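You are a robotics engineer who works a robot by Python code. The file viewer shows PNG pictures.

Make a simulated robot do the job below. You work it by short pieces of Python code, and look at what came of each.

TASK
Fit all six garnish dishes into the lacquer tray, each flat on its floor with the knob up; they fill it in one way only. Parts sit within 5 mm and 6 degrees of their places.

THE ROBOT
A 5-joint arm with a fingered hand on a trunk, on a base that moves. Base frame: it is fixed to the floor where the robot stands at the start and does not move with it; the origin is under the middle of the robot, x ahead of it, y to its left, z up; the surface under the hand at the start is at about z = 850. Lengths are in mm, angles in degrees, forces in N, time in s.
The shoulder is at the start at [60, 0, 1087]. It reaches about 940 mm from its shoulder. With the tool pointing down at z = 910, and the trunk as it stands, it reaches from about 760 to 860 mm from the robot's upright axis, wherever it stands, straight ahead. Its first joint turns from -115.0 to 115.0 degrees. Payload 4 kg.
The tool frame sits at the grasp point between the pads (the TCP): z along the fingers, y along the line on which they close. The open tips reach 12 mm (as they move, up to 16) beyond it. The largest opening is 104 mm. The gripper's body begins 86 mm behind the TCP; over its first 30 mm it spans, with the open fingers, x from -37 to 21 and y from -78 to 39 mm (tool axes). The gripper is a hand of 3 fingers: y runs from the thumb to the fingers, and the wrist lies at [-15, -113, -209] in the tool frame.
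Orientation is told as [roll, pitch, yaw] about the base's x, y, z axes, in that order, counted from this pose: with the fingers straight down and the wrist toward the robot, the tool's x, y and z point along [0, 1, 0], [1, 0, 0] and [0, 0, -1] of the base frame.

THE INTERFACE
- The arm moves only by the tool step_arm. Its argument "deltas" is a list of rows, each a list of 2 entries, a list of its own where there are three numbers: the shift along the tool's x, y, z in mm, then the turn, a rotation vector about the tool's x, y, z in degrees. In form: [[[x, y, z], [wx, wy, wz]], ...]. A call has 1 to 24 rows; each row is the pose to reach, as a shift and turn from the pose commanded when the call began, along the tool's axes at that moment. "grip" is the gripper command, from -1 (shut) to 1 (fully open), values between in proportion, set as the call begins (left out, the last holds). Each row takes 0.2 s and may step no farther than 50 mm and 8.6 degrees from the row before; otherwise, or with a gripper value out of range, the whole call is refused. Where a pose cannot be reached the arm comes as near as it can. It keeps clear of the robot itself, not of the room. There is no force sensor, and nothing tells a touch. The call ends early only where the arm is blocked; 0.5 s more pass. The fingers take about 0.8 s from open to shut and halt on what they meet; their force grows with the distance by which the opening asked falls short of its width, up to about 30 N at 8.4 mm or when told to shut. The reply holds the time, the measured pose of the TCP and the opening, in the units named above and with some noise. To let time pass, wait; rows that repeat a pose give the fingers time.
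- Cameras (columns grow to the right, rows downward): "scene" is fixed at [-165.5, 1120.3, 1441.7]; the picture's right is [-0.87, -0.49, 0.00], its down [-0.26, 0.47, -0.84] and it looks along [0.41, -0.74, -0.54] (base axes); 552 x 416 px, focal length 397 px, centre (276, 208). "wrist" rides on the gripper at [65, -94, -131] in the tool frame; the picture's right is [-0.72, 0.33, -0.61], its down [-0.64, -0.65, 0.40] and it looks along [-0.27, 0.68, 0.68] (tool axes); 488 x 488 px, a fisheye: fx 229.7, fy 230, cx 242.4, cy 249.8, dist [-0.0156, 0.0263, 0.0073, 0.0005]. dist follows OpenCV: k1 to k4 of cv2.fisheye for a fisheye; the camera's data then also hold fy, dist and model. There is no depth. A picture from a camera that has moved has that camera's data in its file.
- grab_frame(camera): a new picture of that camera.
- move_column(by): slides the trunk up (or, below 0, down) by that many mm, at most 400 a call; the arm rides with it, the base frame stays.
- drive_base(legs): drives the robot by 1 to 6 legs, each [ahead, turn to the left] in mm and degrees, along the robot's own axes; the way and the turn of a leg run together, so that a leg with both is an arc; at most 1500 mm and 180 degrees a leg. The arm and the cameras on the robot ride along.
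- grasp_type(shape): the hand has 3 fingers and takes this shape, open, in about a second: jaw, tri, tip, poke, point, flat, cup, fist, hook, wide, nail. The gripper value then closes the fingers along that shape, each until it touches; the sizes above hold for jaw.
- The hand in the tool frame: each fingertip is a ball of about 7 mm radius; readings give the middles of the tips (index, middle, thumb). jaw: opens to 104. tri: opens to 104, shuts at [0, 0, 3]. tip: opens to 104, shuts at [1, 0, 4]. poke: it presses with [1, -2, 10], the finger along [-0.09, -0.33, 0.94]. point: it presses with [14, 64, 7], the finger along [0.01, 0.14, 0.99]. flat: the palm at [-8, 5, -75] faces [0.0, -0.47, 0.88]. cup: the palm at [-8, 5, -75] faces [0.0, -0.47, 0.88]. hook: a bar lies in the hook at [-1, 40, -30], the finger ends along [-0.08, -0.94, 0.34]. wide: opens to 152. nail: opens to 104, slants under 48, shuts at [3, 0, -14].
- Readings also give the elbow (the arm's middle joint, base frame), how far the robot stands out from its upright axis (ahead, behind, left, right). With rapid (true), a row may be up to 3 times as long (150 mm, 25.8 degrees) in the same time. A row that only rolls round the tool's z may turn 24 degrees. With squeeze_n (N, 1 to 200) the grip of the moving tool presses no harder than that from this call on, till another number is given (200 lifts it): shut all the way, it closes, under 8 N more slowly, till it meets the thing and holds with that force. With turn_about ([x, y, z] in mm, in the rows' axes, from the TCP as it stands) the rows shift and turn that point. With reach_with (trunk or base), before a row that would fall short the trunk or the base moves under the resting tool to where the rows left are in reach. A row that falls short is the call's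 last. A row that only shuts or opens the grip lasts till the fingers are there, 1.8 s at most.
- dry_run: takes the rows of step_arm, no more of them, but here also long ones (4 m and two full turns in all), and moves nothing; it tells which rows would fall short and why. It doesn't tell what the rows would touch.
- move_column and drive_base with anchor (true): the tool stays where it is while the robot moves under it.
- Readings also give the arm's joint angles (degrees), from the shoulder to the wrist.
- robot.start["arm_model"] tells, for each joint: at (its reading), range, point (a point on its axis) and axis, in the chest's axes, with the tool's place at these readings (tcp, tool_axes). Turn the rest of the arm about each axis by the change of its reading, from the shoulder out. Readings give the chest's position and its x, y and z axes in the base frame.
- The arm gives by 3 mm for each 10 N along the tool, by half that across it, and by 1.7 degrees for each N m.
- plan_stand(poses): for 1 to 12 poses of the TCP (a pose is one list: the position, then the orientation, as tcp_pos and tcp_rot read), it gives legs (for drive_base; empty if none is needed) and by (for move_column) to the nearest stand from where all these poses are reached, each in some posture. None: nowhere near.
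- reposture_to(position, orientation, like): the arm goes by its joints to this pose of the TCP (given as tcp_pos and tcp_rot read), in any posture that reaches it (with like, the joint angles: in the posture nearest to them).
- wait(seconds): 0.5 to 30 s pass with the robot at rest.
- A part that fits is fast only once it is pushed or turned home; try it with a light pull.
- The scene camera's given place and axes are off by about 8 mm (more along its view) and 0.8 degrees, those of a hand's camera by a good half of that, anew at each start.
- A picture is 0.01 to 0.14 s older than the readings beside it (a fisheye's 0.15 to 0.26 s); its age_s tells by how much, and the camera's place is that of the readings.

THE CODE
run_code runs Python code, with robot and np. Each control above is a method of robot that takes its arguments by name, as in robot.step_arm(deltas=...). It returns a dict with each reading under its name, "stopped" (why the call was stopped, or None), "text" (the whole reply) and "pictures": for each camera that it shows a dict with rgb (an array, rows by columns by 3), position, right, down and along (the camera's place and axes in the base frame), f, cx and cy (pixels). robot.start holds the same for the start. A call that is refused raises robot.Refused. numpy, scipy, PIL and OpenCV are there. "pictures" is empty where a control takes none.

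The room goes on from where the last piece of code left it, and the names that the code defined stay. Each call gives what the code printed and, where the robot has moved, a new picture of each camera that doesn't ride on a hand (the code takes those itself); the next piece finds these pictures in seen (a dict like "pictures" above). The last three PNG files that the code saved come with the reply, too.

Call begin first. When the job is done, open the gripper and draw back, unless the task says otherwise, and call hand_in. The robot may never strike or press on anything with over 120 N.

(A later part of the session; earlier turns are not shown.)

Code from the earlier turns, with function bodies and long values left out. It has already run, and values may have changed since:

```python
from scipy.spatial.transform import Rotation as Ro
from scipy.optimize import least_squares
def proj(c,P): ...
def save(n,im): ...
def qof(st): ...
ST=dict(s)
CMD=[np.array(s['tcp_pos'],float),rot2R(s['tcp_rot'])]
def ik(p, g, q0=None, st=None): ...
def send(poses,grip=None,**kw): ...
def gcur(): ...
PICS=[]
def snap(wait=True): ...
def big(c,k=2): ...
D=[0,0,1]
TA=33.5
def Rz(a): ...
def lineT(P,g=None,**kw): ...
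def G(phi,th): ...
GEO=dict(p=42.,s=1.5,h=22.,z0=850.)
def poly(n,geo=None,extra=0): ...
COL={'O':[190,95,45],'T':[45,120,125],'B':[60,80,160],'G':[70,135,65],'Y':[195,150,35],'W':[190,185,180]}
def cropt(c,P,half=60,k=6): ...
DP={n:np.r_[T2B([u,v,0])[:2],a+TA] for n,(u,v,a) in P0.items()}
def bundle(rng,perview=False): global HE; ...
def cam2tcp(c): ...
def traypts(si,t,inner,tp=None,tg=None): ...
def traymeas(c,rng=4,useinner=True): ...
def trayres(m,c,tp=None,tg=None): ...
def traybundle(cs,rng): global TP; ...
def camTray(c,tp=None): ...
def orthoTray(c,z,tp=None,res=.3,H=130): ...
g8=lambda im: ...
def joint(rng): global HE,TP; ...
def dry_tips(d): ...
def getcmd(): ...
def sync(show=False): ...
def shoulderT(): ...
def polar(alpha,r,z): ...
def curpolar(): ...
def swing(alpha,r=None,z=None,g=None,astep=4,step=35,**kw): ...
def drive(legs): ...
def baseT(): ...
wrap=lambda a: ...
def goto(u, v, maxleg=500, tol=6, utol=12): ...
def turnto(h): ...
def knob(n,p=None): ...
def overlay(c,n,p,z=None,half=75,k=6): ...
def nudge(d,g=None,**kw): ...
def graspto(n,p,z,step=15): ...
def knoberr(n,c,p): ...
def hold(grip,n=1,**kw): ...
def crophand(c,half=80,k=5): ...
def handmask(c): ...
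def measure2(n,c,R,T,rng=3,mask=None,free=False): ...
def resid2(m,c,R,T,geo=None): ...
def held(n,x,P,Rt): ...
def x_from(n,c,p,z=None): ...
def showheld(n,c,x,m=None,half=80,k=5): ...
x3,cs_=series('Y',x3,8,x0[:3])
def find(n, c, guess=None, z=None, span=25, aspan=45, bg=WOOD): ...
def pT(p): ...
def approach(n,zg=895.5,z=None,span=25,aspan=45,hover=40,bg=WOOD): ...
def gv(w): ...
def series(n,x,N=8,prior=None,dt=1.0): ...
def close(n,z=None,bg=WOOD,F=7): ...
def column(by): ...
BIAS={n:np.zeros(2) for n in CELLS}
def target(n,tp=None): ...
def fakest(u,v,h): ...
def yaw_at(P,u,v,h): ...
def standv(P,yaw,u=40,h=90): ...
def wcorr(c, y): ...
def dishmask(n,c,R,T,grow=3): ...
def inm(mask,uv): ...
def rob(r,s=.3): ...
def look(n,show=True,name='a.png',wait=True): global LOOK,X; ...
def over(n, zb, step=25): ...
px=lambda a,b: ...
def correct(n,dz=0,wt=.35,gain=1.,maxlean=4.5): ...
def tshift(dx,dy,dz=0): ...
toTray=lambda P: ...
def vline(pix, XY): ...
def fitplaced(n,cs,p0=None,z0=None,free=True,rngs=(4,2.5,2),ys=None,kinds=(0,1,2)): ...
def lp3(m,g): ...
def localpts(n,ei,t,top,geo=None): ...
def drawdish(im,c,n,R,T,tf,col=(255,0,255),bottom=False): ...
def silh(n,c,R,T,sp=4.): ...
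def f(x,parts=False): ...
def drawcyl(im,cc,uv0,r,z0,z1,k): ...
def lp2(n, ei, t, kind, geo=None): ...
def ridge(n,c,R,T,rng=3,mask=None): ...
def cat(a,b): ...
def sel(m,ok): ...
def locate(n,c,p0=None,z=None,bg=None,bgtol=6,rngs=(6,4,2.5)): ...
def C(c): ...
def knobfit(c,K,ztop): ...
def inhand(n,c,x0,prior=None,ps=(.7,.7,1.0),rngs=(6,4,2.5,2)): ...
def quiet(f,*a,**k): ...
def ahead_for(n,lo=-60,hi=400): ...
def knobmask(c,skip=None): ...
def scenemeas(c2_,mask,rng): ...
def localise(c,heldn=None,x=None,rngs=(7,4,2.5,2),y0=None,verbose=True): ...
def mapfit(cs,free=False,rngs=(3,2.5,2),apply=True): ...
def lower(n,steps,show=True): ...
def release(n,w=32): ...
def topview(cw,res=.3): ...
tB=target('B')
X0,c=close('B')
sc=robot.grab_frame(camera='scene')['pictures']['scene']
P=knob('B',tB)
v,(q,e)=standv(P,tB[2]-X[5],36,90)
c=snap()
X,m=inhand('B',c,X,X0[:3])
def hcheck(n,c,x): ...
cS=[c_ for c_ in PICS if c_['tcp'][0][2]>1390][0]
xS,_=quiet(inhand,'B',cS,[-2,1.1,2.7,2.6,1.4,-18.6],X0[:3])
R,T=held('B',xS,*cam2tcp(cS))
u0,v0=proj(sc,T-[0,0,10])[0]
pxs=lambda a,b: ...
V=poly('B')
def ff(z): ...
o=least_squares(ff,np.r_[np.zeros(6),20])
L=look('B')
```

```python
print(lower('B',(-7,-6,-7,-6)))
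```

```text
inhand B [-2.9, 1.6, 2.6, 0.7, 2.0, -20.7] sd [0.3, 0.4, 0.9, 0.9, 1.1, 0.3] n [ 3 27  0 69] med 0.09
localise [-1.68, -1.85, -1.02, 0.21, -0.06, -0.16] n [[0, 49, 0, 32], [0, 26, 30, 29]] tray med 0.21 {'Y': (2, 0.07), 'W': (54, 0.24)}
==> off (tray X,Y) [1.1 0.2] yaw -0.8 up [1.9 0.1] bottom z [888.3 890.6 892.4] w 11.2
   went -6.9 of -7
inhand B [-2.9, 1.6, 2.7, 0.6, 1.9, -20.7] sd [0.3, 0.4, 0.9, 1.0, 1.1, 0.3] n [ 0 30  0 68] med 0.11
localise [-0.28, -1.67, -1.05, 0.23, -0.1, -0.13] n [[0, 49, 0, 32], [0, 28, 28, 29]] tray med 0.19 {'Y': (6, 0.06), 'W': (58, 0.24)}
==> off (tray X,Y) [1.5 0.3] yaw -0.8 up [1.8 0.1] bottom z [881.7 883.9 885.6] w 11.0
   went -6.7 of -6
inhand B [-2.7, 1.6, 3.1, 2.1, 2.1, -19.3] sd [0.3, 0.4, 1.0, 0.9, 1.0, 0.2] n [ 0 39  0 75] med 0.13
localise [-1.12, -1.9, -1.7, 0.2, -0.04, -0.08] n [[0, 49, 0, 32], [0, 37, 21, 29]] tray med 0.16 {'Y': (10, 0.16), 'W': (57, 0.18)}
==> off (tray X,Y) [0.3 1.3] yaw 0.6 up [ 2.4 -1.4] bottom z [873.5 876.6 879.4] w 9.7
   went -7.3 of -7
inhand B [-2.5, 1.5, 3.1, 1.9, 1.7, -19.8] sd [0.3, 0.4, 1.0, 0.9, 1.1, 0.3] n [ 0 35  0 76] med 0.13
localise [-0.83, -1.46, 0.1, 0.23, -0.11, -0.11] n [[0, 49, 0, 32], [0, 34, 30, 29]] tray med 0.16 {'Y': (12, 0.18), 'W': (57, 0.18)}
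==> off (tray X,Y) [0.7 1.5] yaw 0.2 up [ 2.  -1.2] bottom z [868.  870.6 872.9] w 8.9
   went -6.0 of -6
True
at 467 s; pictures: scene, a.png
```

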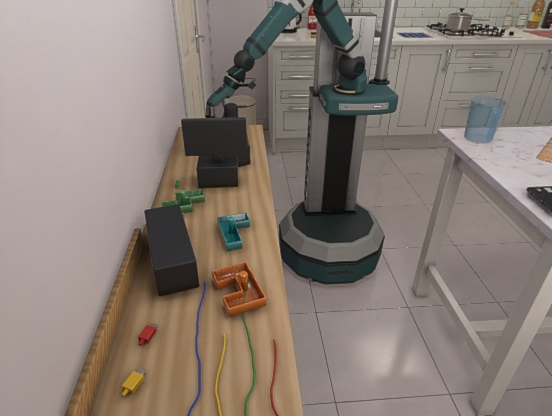

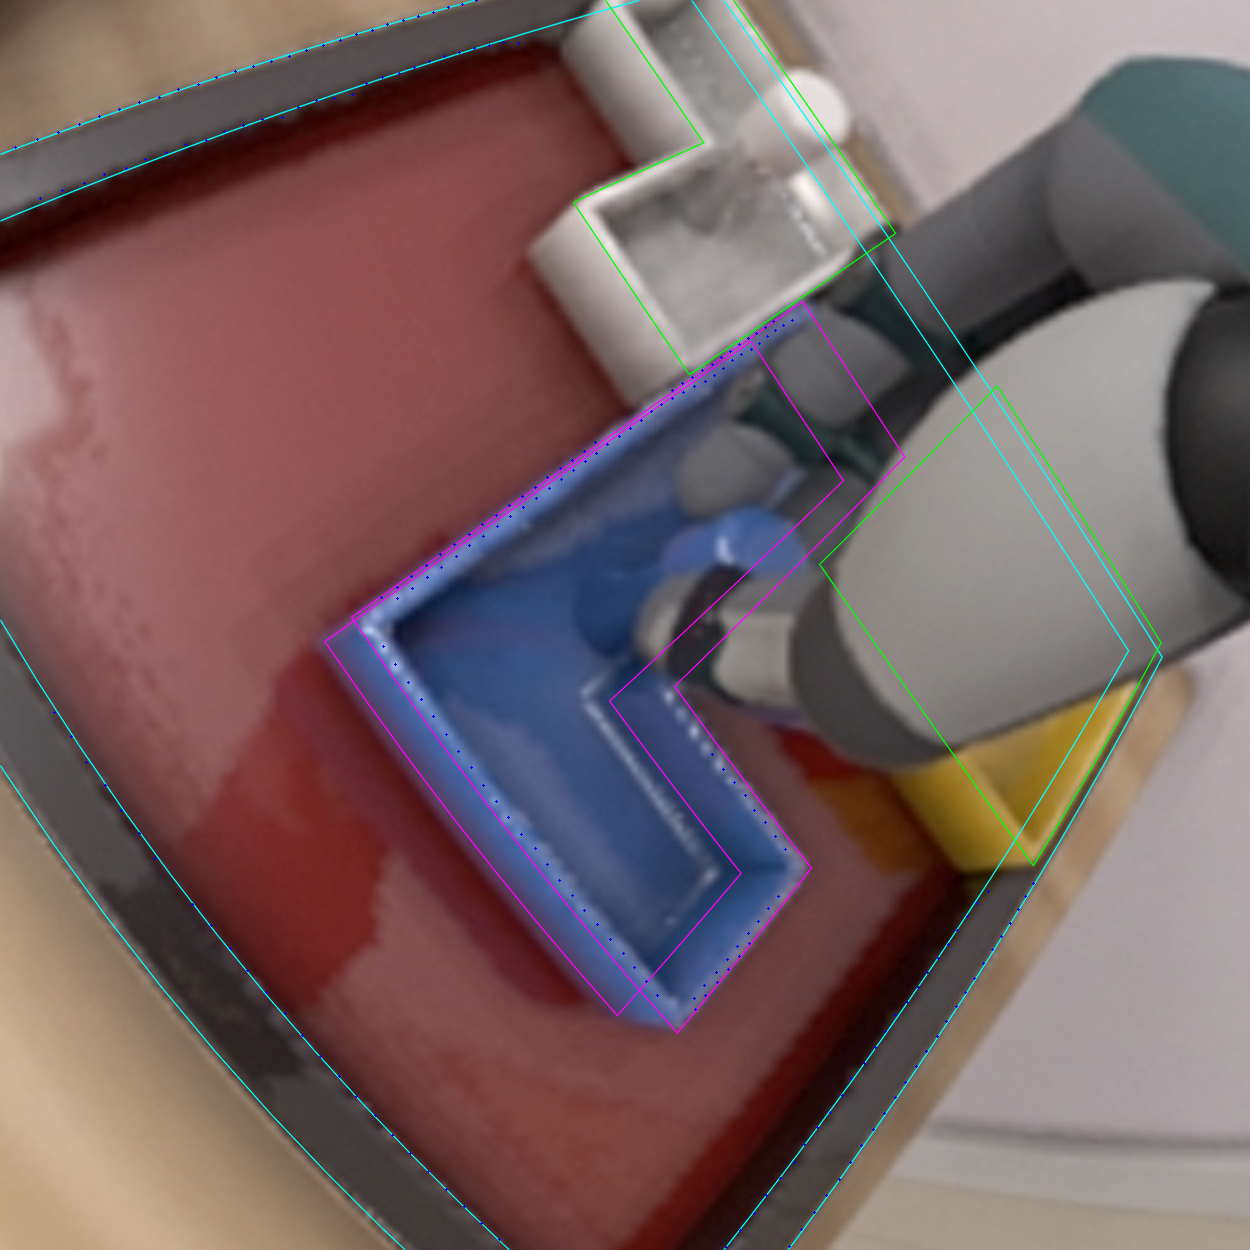

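```python
BIAS['B']=np.array([0.5,-0.6])
tshift(2.7,-1.4); L=look('B',show=False)
if np.abs(L['e'][:2]).max()>.8: tshift(-L['e'][0]*.8,-L['e'][1]*.8); L=look('B',show=False)
print(lower('B',(-2.5,-2)))
```

```text
inhand B [-2.5, 1.1, 3.4, 2.5, 1.4, -20.1] sd [0.3, 0.4, 0.9, 0.9, 1.0, 0.2] n [ 0 39  0 76] med 0.1
localise [-1.76, -1.53, -1.39, 0.3, -0.07, -0.18] n [[0, 49, 0, 32], [0, 35, 26, 29]] tray med 0.15 {'Y': (11, 0.17), 'W': (62, 0.23)}
==> off (tray X,Y) [-0.7  0.7] yaw -0.6 up [ 2.  -2.1] bottom z [868.  870.8 873.6] w 8.5
inhand B [-2.6, 1.1, 3.4, 1.7, 1.2, -19.7] sd [0.3, 0.4, 1.0, 0.9, 1.0, 0.2] n [ 0 41  0 76] med 0.11
localise [-1.57, -1.09, -0.59, 0.2, -0.08, -0.15] n [[0, 49, 0, 32], [0, 34, 28, 29]] tray med 0.16 {'Y': (13, 0.29), 'W': (63, 0.09)}
==> off (tray X,Y) [-0.3  0.3] yaw -0.0 up [ 1.5 -1.5] bottom z [866.5 868.6 870.6] w 8.4
   went -2.2 of -2.5
inhand B [-2.6, 1.1, 3.2, -0.3, 1.0, -19.6] sd [0.3, 0.4, 0.9, 1.0, 1.1, 0.2] n [ 0 42  0 75] med 0.1
localise [-1.12, -0.99, -1.46, 0.22, -0.06, -0.11] n [[0, 49, 0, 32], [0, 36, 23, 29]] tray med 0.15 {'Y': (14, 0.28), 'W': (64, 0.11)}
==> off (tray X,Y) [-0.  -0.9] yaw -0.0 up [0.6 0.4] bottom z [866.2 867.1 867.9] w 8.5
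   went -1.5 of -2
True
at 470 s; pictures: scene, a.png
```

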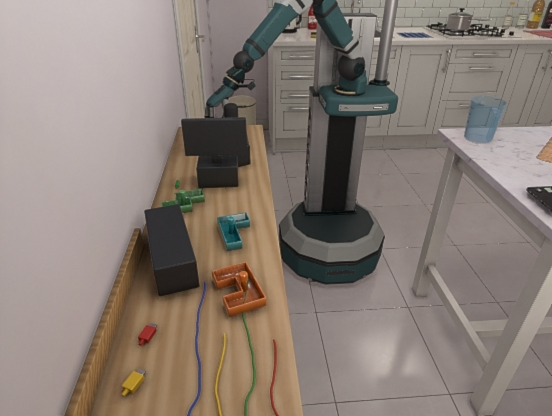

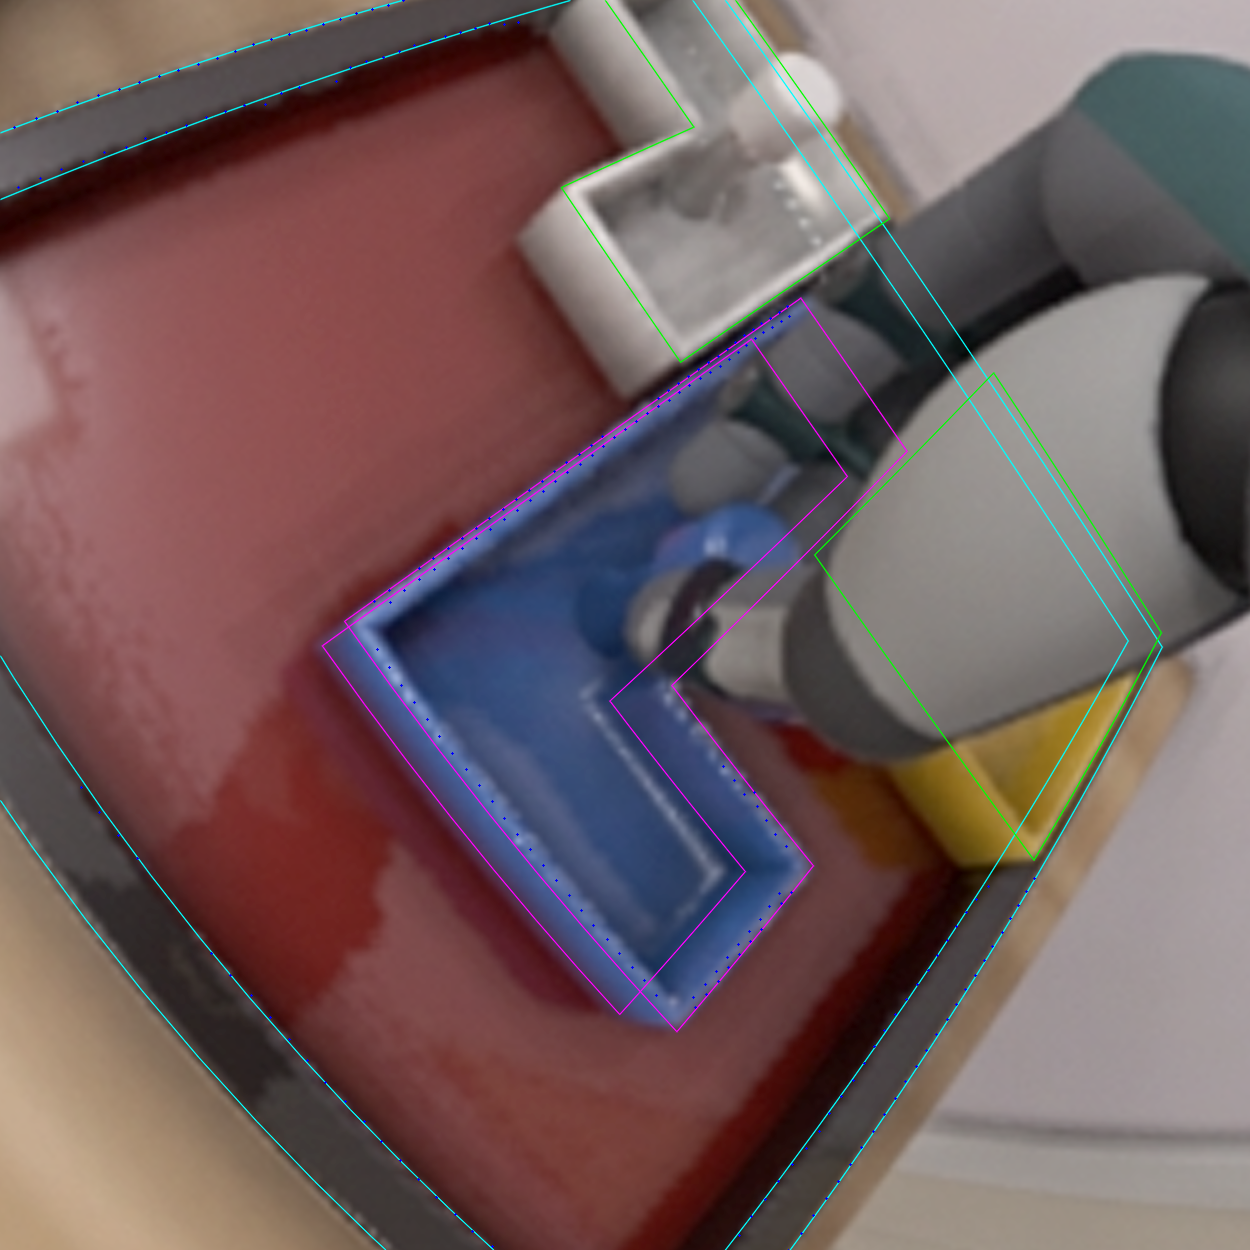

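```python
tshift(0,1.3,1.0); L=look('B',show=False); lower('B',(-1.2,),show=False)
BV=[release('B')]; column(1087.5-ST['chest position'][2])
for P,g in (([620,-440,1020],G(0,20)),([610,-480,1010],G(-15,20)),([560,-470,1060],G(-10,10))):
    lineT(P,g); BV.append(snap())
_=mapfit(BV,True); cw=mapfit(BV)
save('a.png',np.hstack([topview(cw[2]),topview(cw[3])]))
```

```text
inhand B [-2.8, 1.0, 3.3, -0.3, 1.0, -19.7] sd [0.3, 0.4, 0.9, 0.9, 1.1, 0.2] n [ 0 42  0 76] med 0.1
localise [-1.14, -0.94, -1.37, 0.21, -0.07, -0.12] n [[0, 49, 0, 32], [0, 32, 28, 29]] tray med 0.16 {'Y': (14, 0.33), 'W': (64, 0.11)}
==> off (tray X,Y) [-0.1 -0.6] yaw -0.1 up [0.7 0.4] bottom z [866.1 867.1 868. ] w 8.4
inhand B [-2.8, 1.0, 3.2, -0.3, 1.2, -19.8] sd [0.3, 0.4, 0.9, 0.9, 1.1, 0.2] n [ 0 32  0 76] med 0.1
localise [-1.06, -0.68, -1.26, 0.16, -0.06, -0.17] n [[0, 47, 0, 32], [0, 26, 31, 29]] tray med 0.18 {'Y': (15, 0.26), 'W': (63, 0.11)}
==> off (tray X,Y) [-0.2 -0.4] yaw -0.3 up [0.8 0.5] bottom z [866.  867.2 868.4] w 9.5
   went 0.1 of -1.2
Y off [ 1.5 -1.3] yaw -0.0 dz -1.9 tilt 0.9 -0.5 n [14, 66, 92, 83]
W off [1.5 0.8] yaw -0.0 dz -1.5 tilt -0.4 -0.2 n [75, 84, 84, 84]
B off [ 1.3 -1.2] yaw -0.3 dz -2.0 tilt -1.5 -0.3 n [96, 95, 78, 97]
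med 0.11
Y off [ 0.8 -1.5] yaw -0.1  n [14, 67, 92, 84]
W off [0.9 0.7] yaw 0.0  n [76, 84, 84, 84]
B off [ 0.9 -0.9] yaw -0.3  n [98, 95, 80, 97]
med 0.13
at 484 s; pictures: scene, a.png
```

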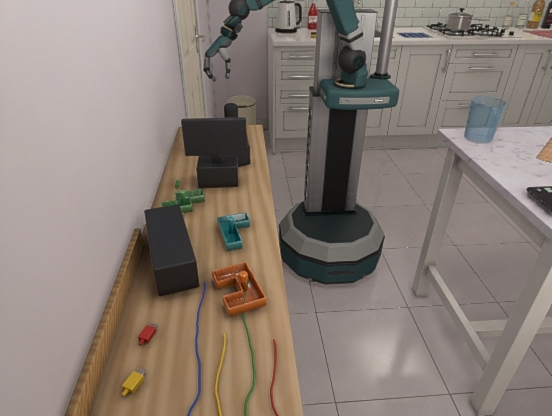

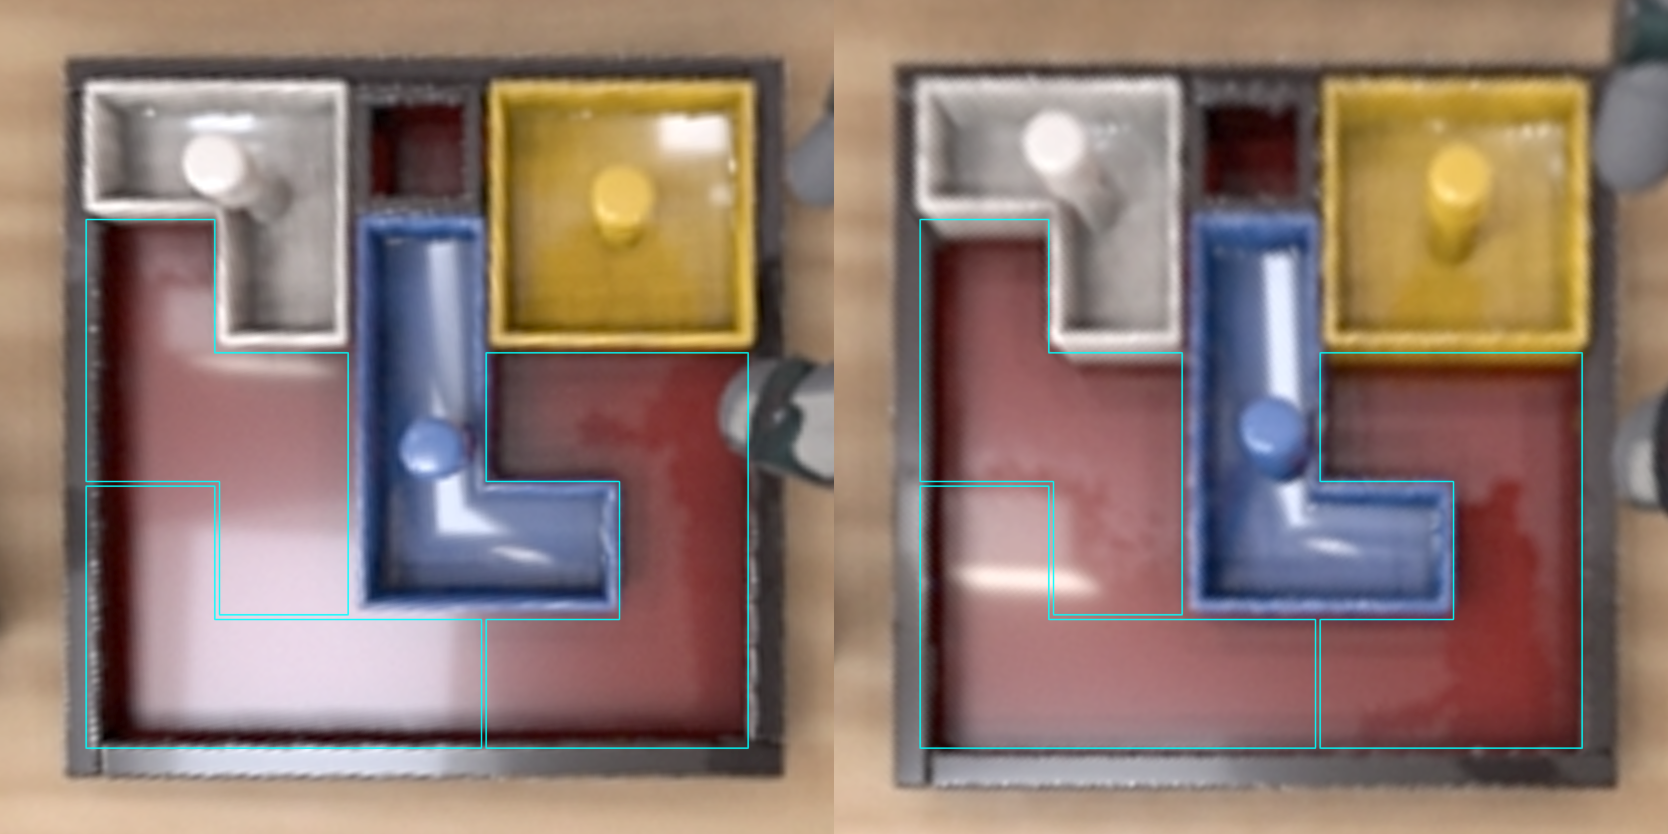

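```python
lineT([500,-480,1150],D); swing(5,430,1160,D,grip=gv(46))
tO=target('O'); K=knob('O'); K[2]=894; yaw_pick=TA+40-wrap(tO[2]-DP['O'][2]); v,(q,e)=standv(K,yaw_pick,38,50); print(yaw_pick-TA,v,q,e)
goto(38,v); turnto(50); lineT([480,430,1100],D); lineT([480,430,1010],D); c=snap()
for n in 'OT':
    p,k,e=locate(n,C(c)); print(n,None if p is None else p-DP[n],k,e)
save('a.png',big(c))
```

```text
-34.17671229618526 637.2604139079344 [ 84.2  21.6 126.9  -5.5  -0. ] 7.804521969969034e-13
drove [[500.0, 0.0]] -> [  31.1 -198.1   90.2] None [286.0, 286.0, 326.0, 495.0]
drove [[0.0, -0.6], [500.0, 0.0]] -> [ 36.  297.7  89.3] None [286.0, 286.0, 326.0, 495.0]
drove [[339.6, 0.0]] -> [ 41.9 626.4  88.6] None [286.0, 286.0, 326.0, 495.0]
drove [[10.7, 0.0]] -> [ 41.1 637.4  88.6] None [286.0, 286.0, 326.0, 495.0]
drove [[0.0, -38.6]] -> [ 42.4 637.9  52.4] None [286.0, 286.0, 326.0, 494.0]
O [1.4 2.1 0.3] 165 0.39212281826728285
T None 0 0
at 502 s; pictures: scene, a.png
```

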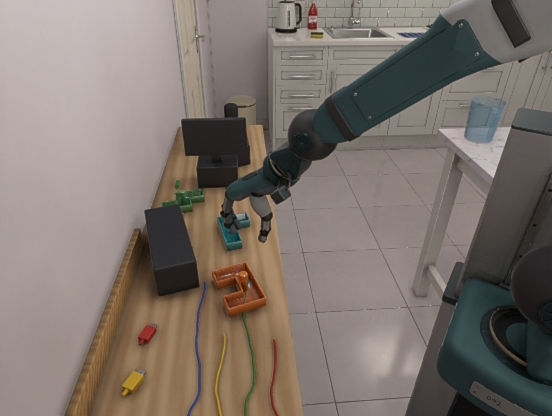

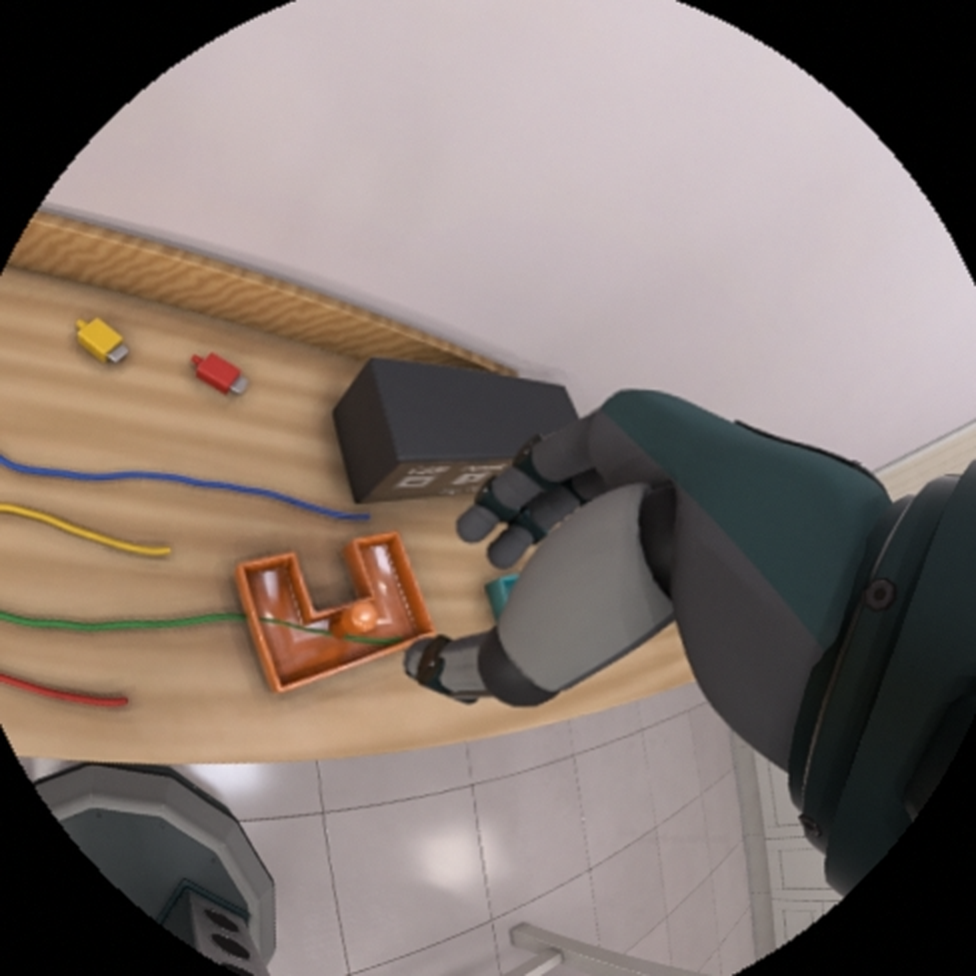

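```python
c=approach('O',zg=893.5,span=10,aspan=6,hover=30); save('a.png',overlay(c,'O',DP['O'],half=90,k=5))
X0,c=close('O'); X,m=inhand('O',c,X0)
nudge([0,0,12],step=4); c=snap(); X,m=inhand('O',c,X,X0[:3]); save('b.png',showheld('O',c,X,m,95,5))
```

```text
found O [501.1 424.  -71.1] 156 0.34
hover [500.6 422.8 -71.6] 100 0.22 moved [ 0.2 -1.3 -0.5]
down [499.7 422.3 -71.5] 86 0.16 knob err [0.3 0.2 0. ] dz 0.5
closed 11.7 [[7.1, 12.8, 3.9], [-11.5, 12.9, 3.6], [0.4, -13.1, 2.8]]
shift on closing [ 0.3 -0.2 -0.2]
x0 [ -1.9   1.5   1.7   0.    0.  -37.6] tcp z 892.6940628191928
inhand O [-2.0, 1.2, 1.6, 0.7, 0.2, -37.5] sd [0.4, 0.3, 0.7, 1.0, 0.6, 0.3] n [26 37  0 60] med 0.21
inhand O [-2.1, 1.6, 2.0, 0.2, 0.2, -37.8] sd [0.4, 0.4, 0.8, 1.1, 0.7, 0.3] n [28 35  0 55] med 0.21
at 510 s; pictures: scene, a.png, b.png
```

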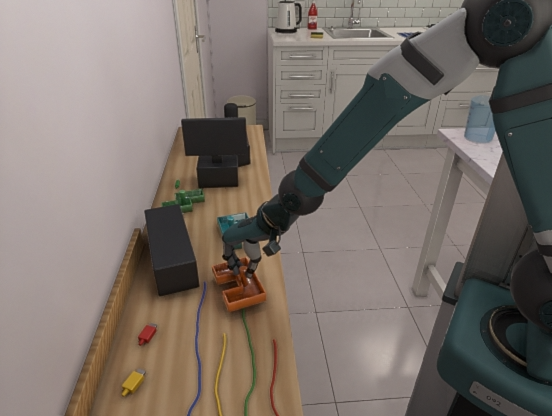

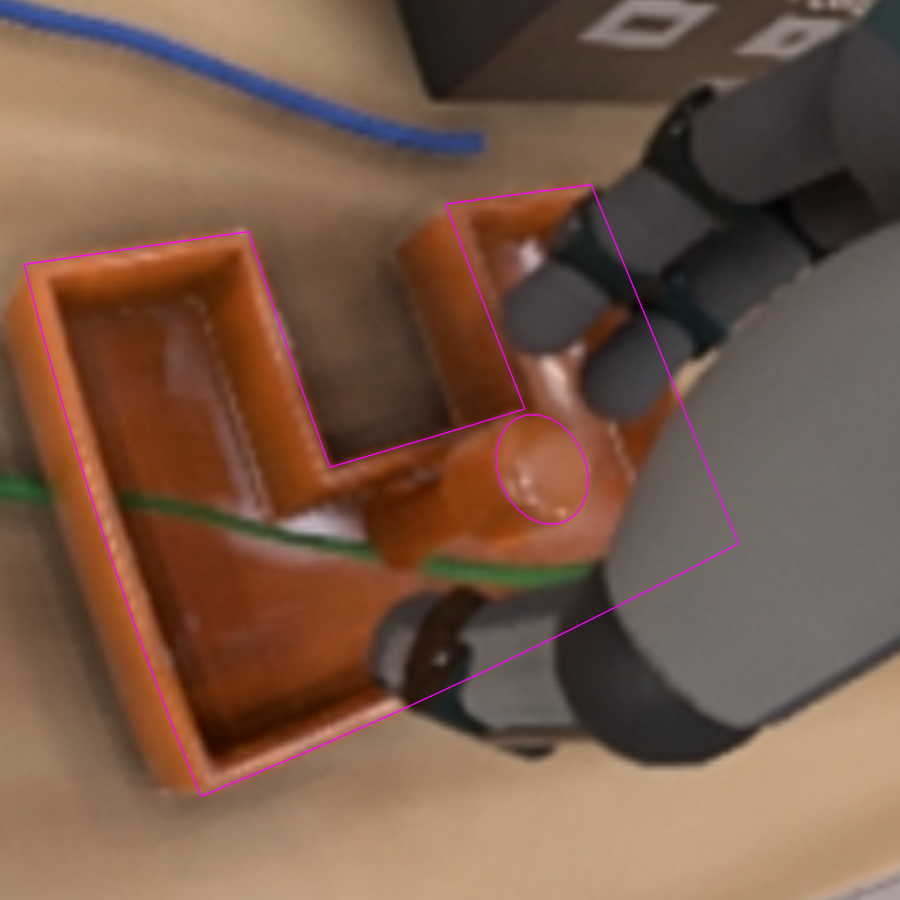

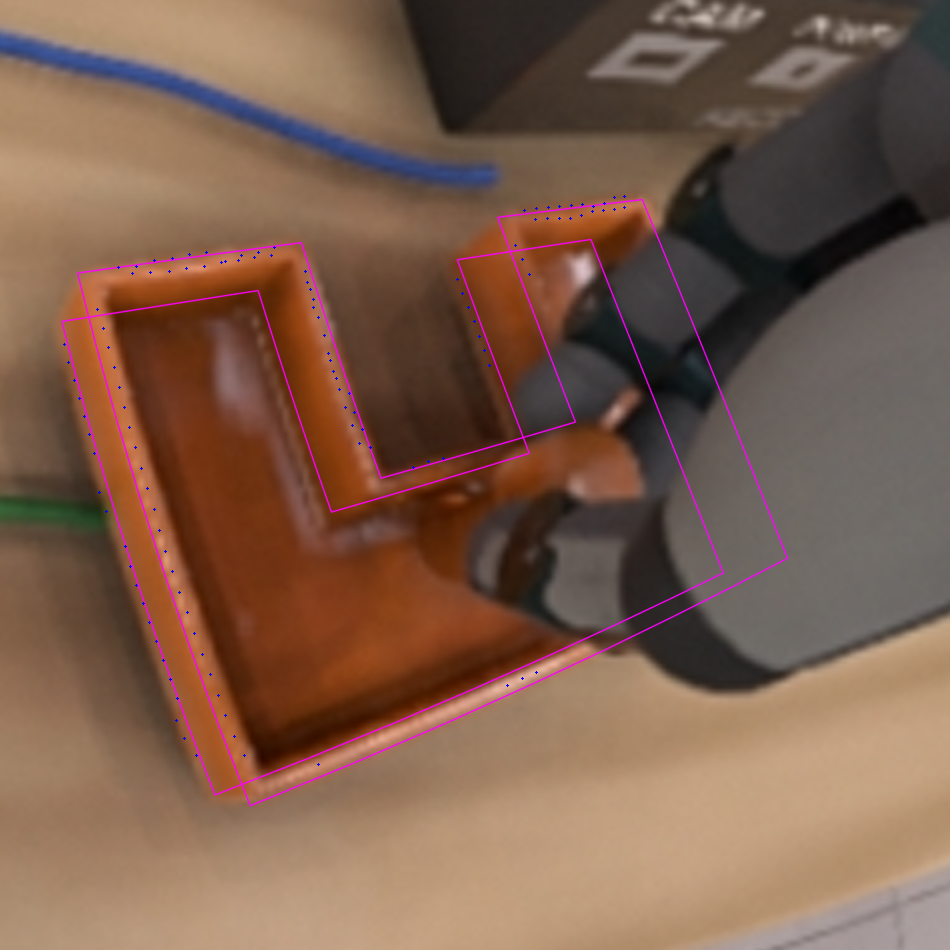

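```python
COL['O']=[195,108,62]
def correct(n,dz=0,wt=.35,gain=1.,maxlean=4.5):
    L=LOOK; t=target(n); p0,Rc=CMD; Pm,Rm=cam2tcp(L['c'])
    arm=L['T']-(Pm+L['y'][:3]); want=np.r_[t[:2],L['T'][2]+dz]; q0=qof(ST); Rt=Rz(t[2]); _,Rik,_=ik(p0,gcur(),q0); p1=p0+(want-L['T'])*[gain,gain,1]
    def sol(a):
        M=ik(p1,G(*a),q0)[1]@Rik.T; return p1-(M@arm-arm),M
    def f(a):
        p,M=sol(a); Rl=Rt.T@M@L['R']; ye=np.degrees(np.arctan2(Rl[1,0]-Rl[0,1],Rl[0,0]+Rl[1,1]))
        return np.r_[ye-(1-gain)*L['yaw'],np.degrees(Rl[:2,2])*wt,np.array(a)*.1]
    g=gcur(); a=np.degrees(np.arctan(g[:2]/g[2])); f0=f(a); J=np.stack([f(a+[1,0])-f0,f(a+[0,1])-f0],1)
    a=np.clip(a-np.linalg.lstsq(J,f0,rcond=None)[0],-maxlean,maxlean); r=f(a); p,M=sol(a)
    print('lean',np.round(a,1),'left: yaw',round(r[0],1),'tilt',np.round(r[1:3]/wt,1),'shift',p-p0)
    q,R,e=ik(p,G(*a),q0); send([((p+p0)/2,Ro.from_matrix([Rc,R]).mean().as_matrix()),(p,R)])
nudge([0,0,100],step=20); swing(-33,430,1160,D,step=25); turnto(90); c=snap(); X,m=inhand('O',c,X,X0[:3])
BIAS['O']=np.array([0.8,-3.]); tO=target('O'); P=knob('O',tO); P[2]=915; v,(q,e)=standv(P,tO[2]-X[5],38,90); print(v,q,e)
goto(38,v); c=snap(); X,m=inhand('O',c,X,X0[:3]); a=ahead_for('O',-90,90)
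if abs(a)>8: drive([[a,0]])
swing(40,560,1120,D,step=22); over('O',970,22); over('O',908,15); L=look('O')
```

```text
drove [[0.0, 37.5]] -> [ 42.5 637.8  88.6] None [286.0, 286.0, 326.0, 485.0]
inhand O [-1.9, 1.7, 1.9, -0.2, 2.6, -37.1] sd [0.4, 0.3, 0.7, 0.9, 0.6, 0.3] n [31 44  0 64] med 0.18
-967.8806291818054 [50.1 42.3 85.  15.7 -0. ] 4.121812835697139e-13
drove [[0.0, 1.2], [-500.0, 0.0]] -> [ 37.  139.9  89.1] None [286.0, 286.0, 326.0, 485.0]
drove [[0.0, 1.0], [-500.0, 0.0]] -> [  37.9 -361.2   89.7] None [286.0, 286.0, 326.0, 485.0]
drove [[-500.0, 0.0]] -> [  33.7 -879.5   89.2] None [286.0, 286.0, 326.0, 485.0]
drove [[-88.3, 0.0]] -> [  31.4 -962.6   89.1] None [286.0, 286.0, 326.0, 485.0]
inhand O [-1.7, 1.9, 2.4, -1.1, 0.3, -35.0] sd [0.4, 0.3, 0.6, 0.9, 0.6, 0.3] n [30 54  0 73] med 0.18
ahead 20.727967193836093 -> [  31.7 -941.6]
drove [[20.7, 0.0]] -> [  32.9 -940.5   89. ] None [286.0, 286.0, 326.0, 485.0]
inhand O [-2.4, 1.8, 1.6, -1.1, 1.4, -36.9] sd [0.4, 0.3, 0.8, 0.9, 0.6, 0.2] n [26 49  0 76] med 0.14
localise [-1.66, -0.23, 0.44, 0.01, -0.02, -0.08] n [[0, 39, 0, 0], [0, 38, 17, 1]] tray med 0.09 {'W': (74, 0.2), 'B': (51, 0.19)}
==> off (tray X,Y) [-0.8 -0.8] yaw -1.9 up [0.4 1.5] bottom z [906.3 907.8 909.1] w 10.3
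at 537 s; pictures: scene, a.png
```

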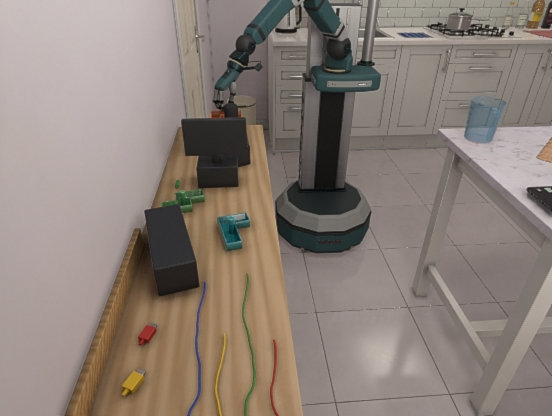

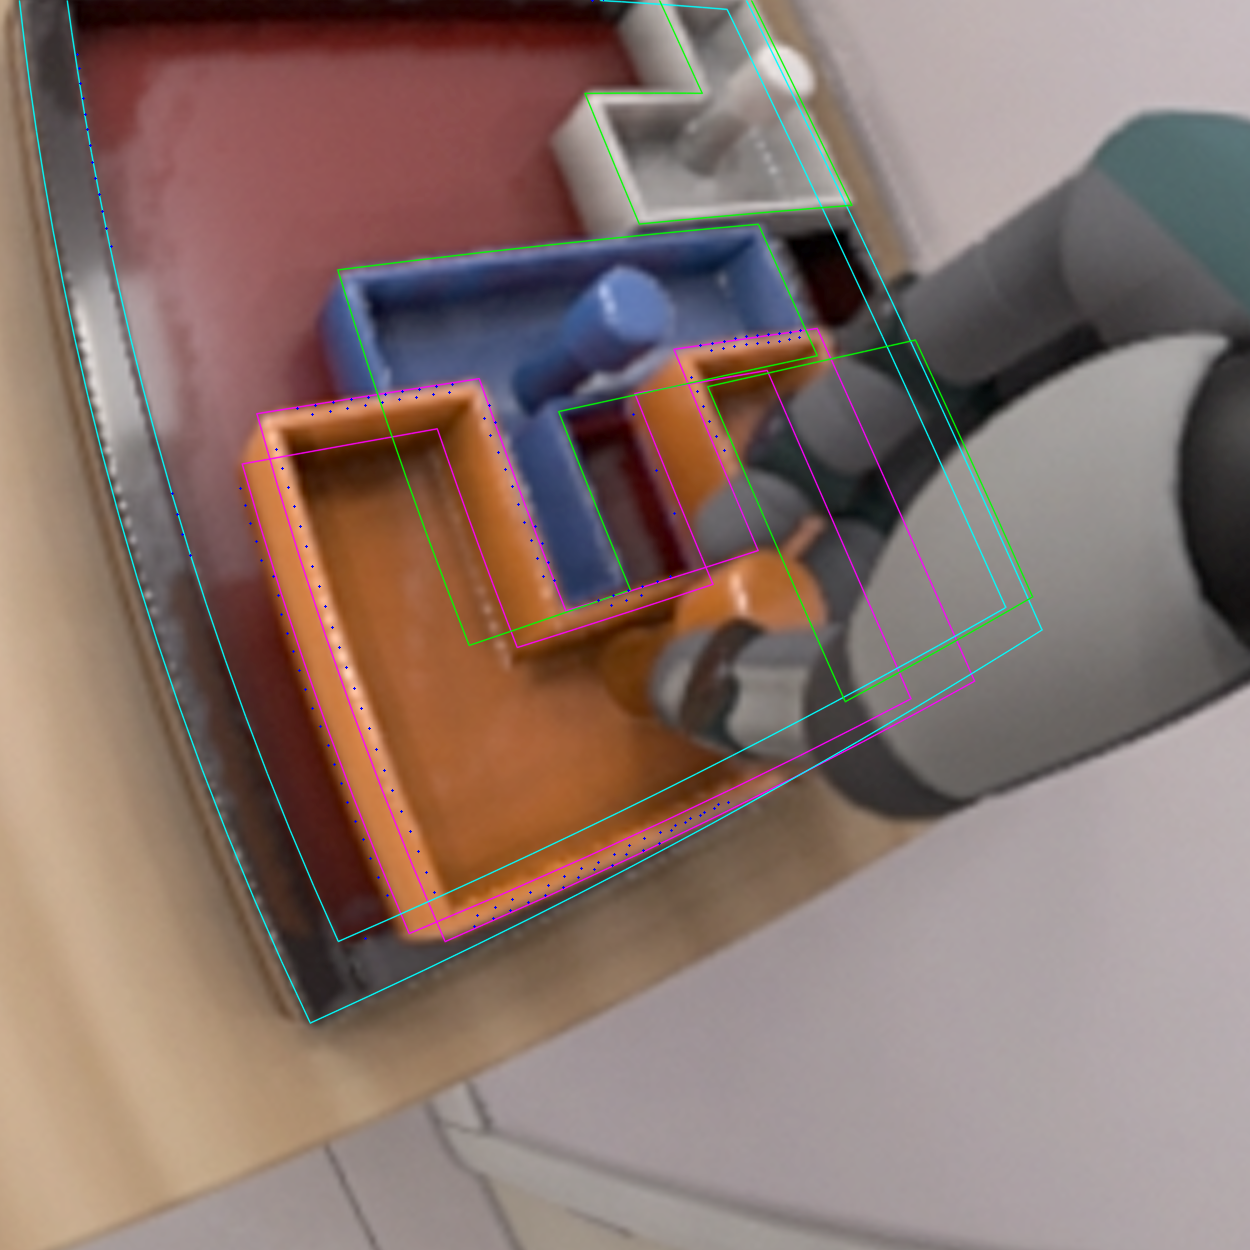

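```python
BIAS['O']=np.array([0.5,-3.])
correct('O',dz=895-L['T'][2],wt=.4,gain=.9); L=look('O',show=False)
if np.abs(L['e'][:2]).max()>.7 or abs(L['yaw'])>.8: correct('O',dz=894-L['T'][2],wt=.4,gain=.8)
L=look('O')
```

```text
lean [ 1.1 -1.1] left: yaw -0.3 tilt [-1.1  1.7] shift [ -0.7   0.4 -12.9]
inhand O [-2.4, 1.7, 1.5, -1.3, 1.5, -36.9] sd [0.4, 0.3, 0.8, 0.9, 0.6, 0.2] n [22 54  0 76] med 0.09
localise [-0.23, -1.48, 1.0, 0.03, -0.06, -0.12] n [[0, 39, 0, 1], [0, 38, 20, 0]] tray med 0.1 {'W': (74, 0.25), 'B': (51, 0.23)}
==> off (tray X,Y) [-1.1 -0.7] yaw -0.3 up [-1.2  2. ] bottom z [892.3 895.1 897.6] w 10.3
lean [ 1.  -1.1] left: yaw -0.3 tilt [-1.3  2. ] shift [ 0.4  0.9 -1.1]
inhand O [-2.4, 1.8, 1.5, -1.3, 1.5, -36.9] sd [0.4, 0.3, 0.8, 0.9, 0.6, 0.2] n [16 54  0 76] med 0.09
localise [-0.8, -1.31, -0.02, -0.02, -0.02, -0.16] n [[1, 38, 0, 2], [0, 38, 19, 0]] tray med 0.11 {'W': (74, 0.25), 'B': (49, 0.1)}
==> off (tray X,Y) [ 0.  -0.8] yaw -0.4 up [-1.2  2.1] bottom z [891.6 894.4 897. ] w 10.3
at 540 s; pictures: scene, a.png
```

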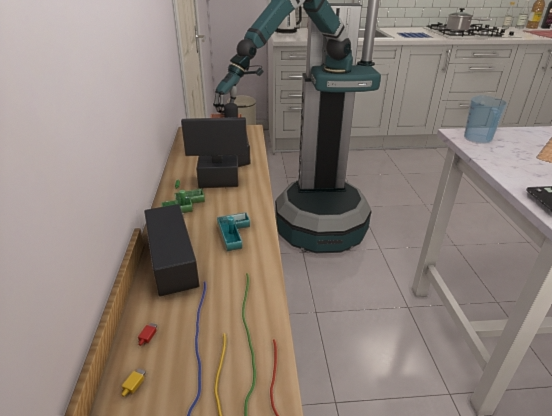

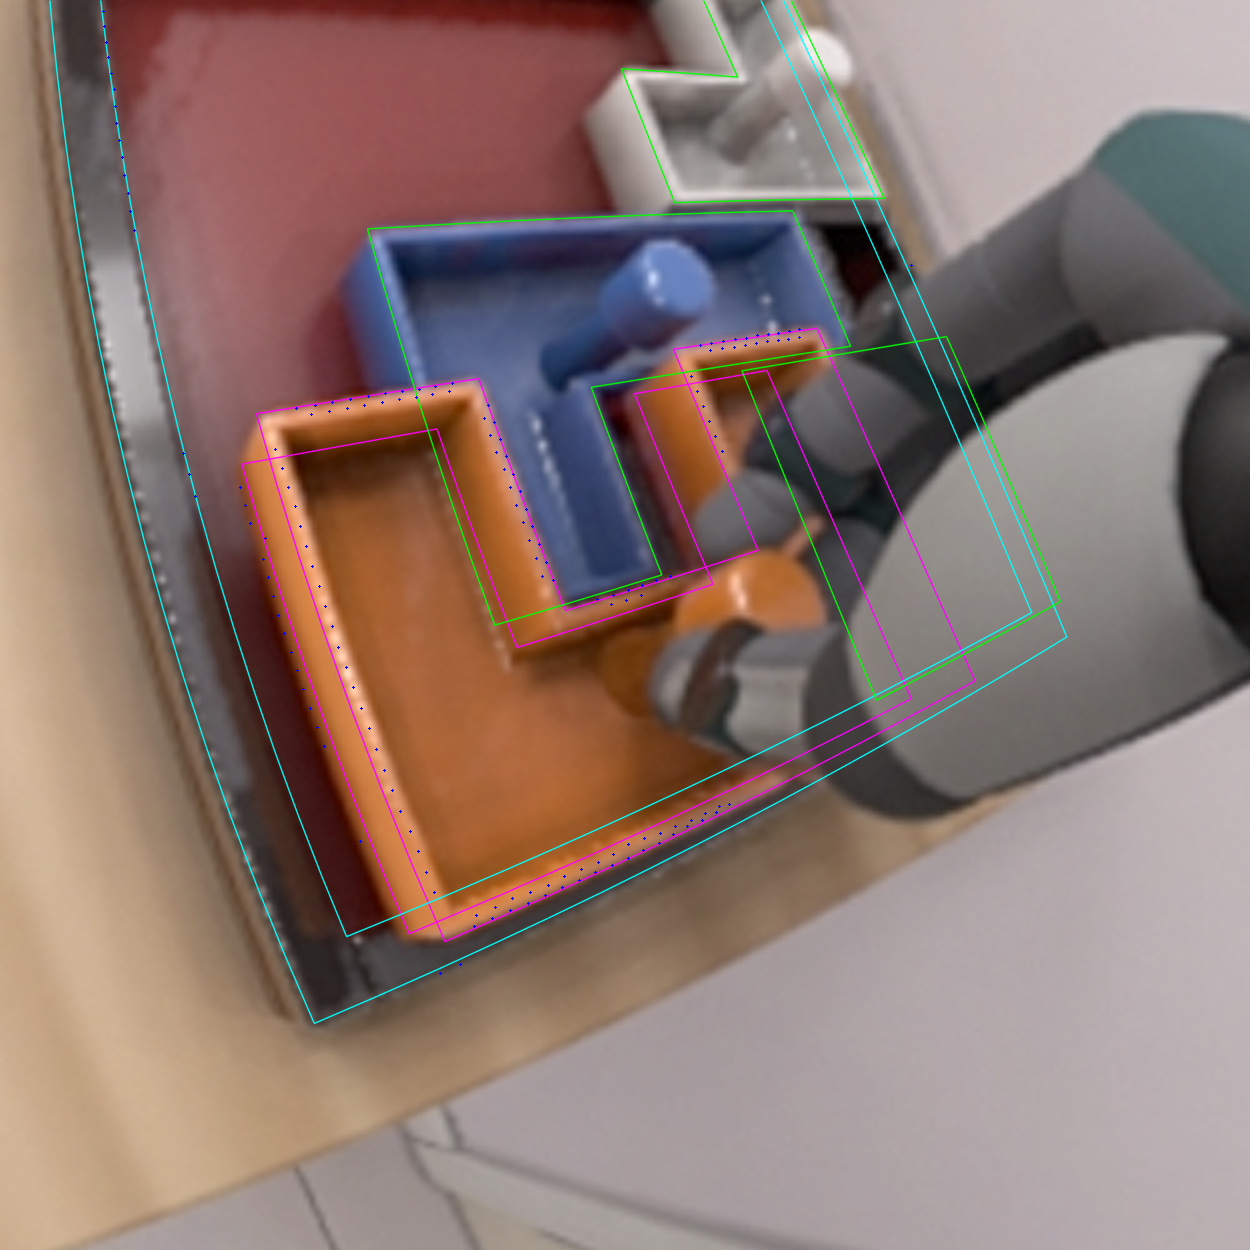

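```python
print(lower('O',(-6,-5)))
```

```text
inhand O [-2.4, 1.7, 1.4, -1.2, 1.6, -36.9] sd [0.4, 0.3, 0.8, 0.9, 0.6, 0.2] n [26 54  0 75] med 0.12
localise [-1.35, -1.12, -0.73, -0.05, -0.0, -0.23] n [[0, 35, 0, 4], [0, 38, 17, 0]] tray med 0.09 {'W': (74, 0.27), 'B': (42, 0.12)}
==> off (tray X,Y) [ 0.1 -0.5] yaw -0.5 up [-1.1  2.1] bottom z [885.2 888.  890.5] w 10.3
   went -6.4 of -6
inhand O [-2.0, 2.3, 1.4, -1.6, 3.4, -37.5] sd [0.4, 0.3, 0.8, 0.9, 0.6, 0.2] n [21 53  0 76] med 0.12
localise [-0.36, -0.84, 0.26, 0.08, -0.04, -0.1] n [[0, 38, 0, 8], [0, 38, 24, 0]] tray med 0.13 {'W': (73, 0.3), 'B': (40, 0.11)}
==> off (tray X,Y) [ 0.3 -0.7] yaw -1.0 up [0.1 3.4] bottom z [879.9 882.6 884.8] w 10.6
   went -5.4 of -5
True
at 542 s; pictures: scene, a.png
```

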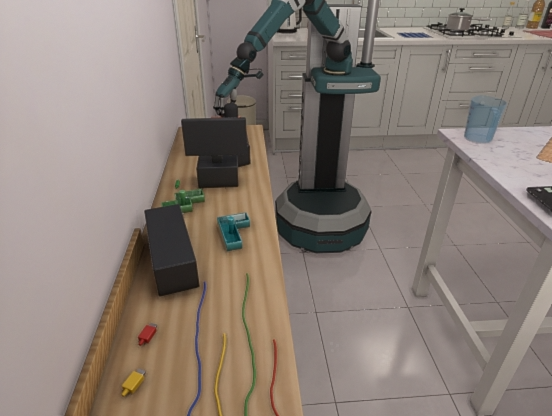

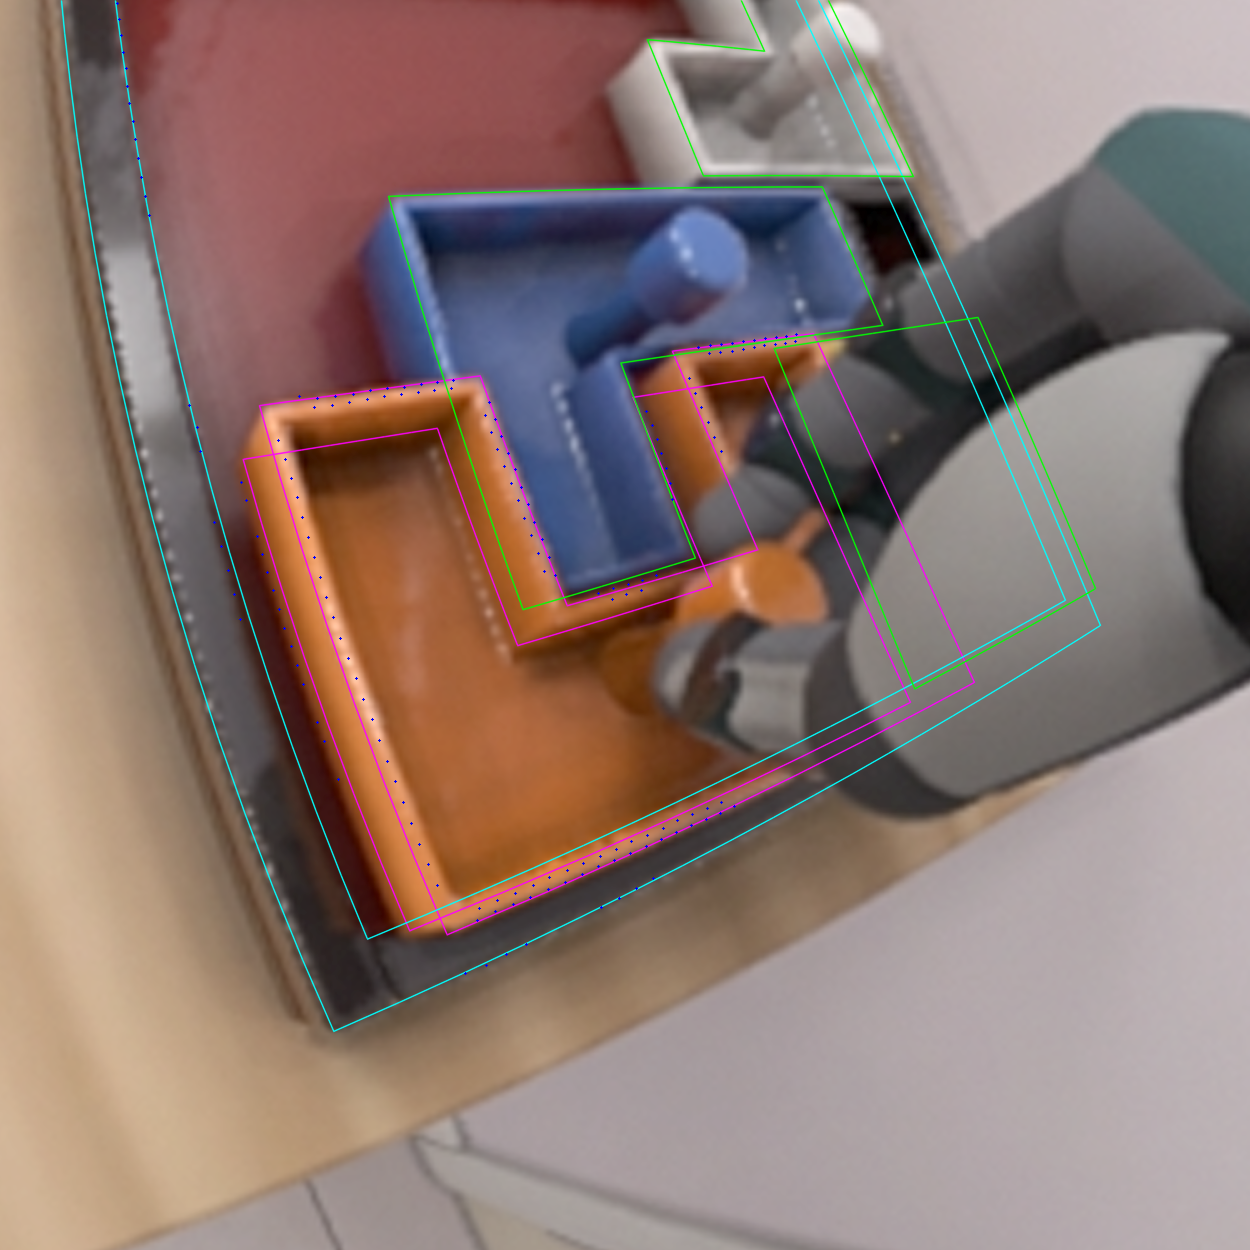

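```python
BIAS['O']=np.array([0.4,-0.7])
correct('O',dz=0,wt=.5,gain=.95); L=look('O')
```

```text
lean [ 1.2 -3. ] left: yaw -0.6 tilt [-1.5  2.4] shift [-2.5  0.9 -0.2]
inhand O [-2.1, 2.3, 1.5, -1.5, 3.4, -37.6] sd [0.4, 0.3, 0.8, 0.9, 0.6, 0.2] n [13 52  0 75] med 0.11
localise [-2.15, -1.32, 0.41, 0.03, -0.05, -0.19] n [[0, 34, 0, 2], [0, 38, 21, 0]] tray med 0.12 {'W': (74, 0.22), 'B': (36, 0.1)}
==> off (tray X,Y) [-1.3 -0.9] yaw -0.7 up [-1.3  2.5] bottom z [879.4 882.6 885.5] w 10.6
at 543 s; pictures: scene, a.png
```

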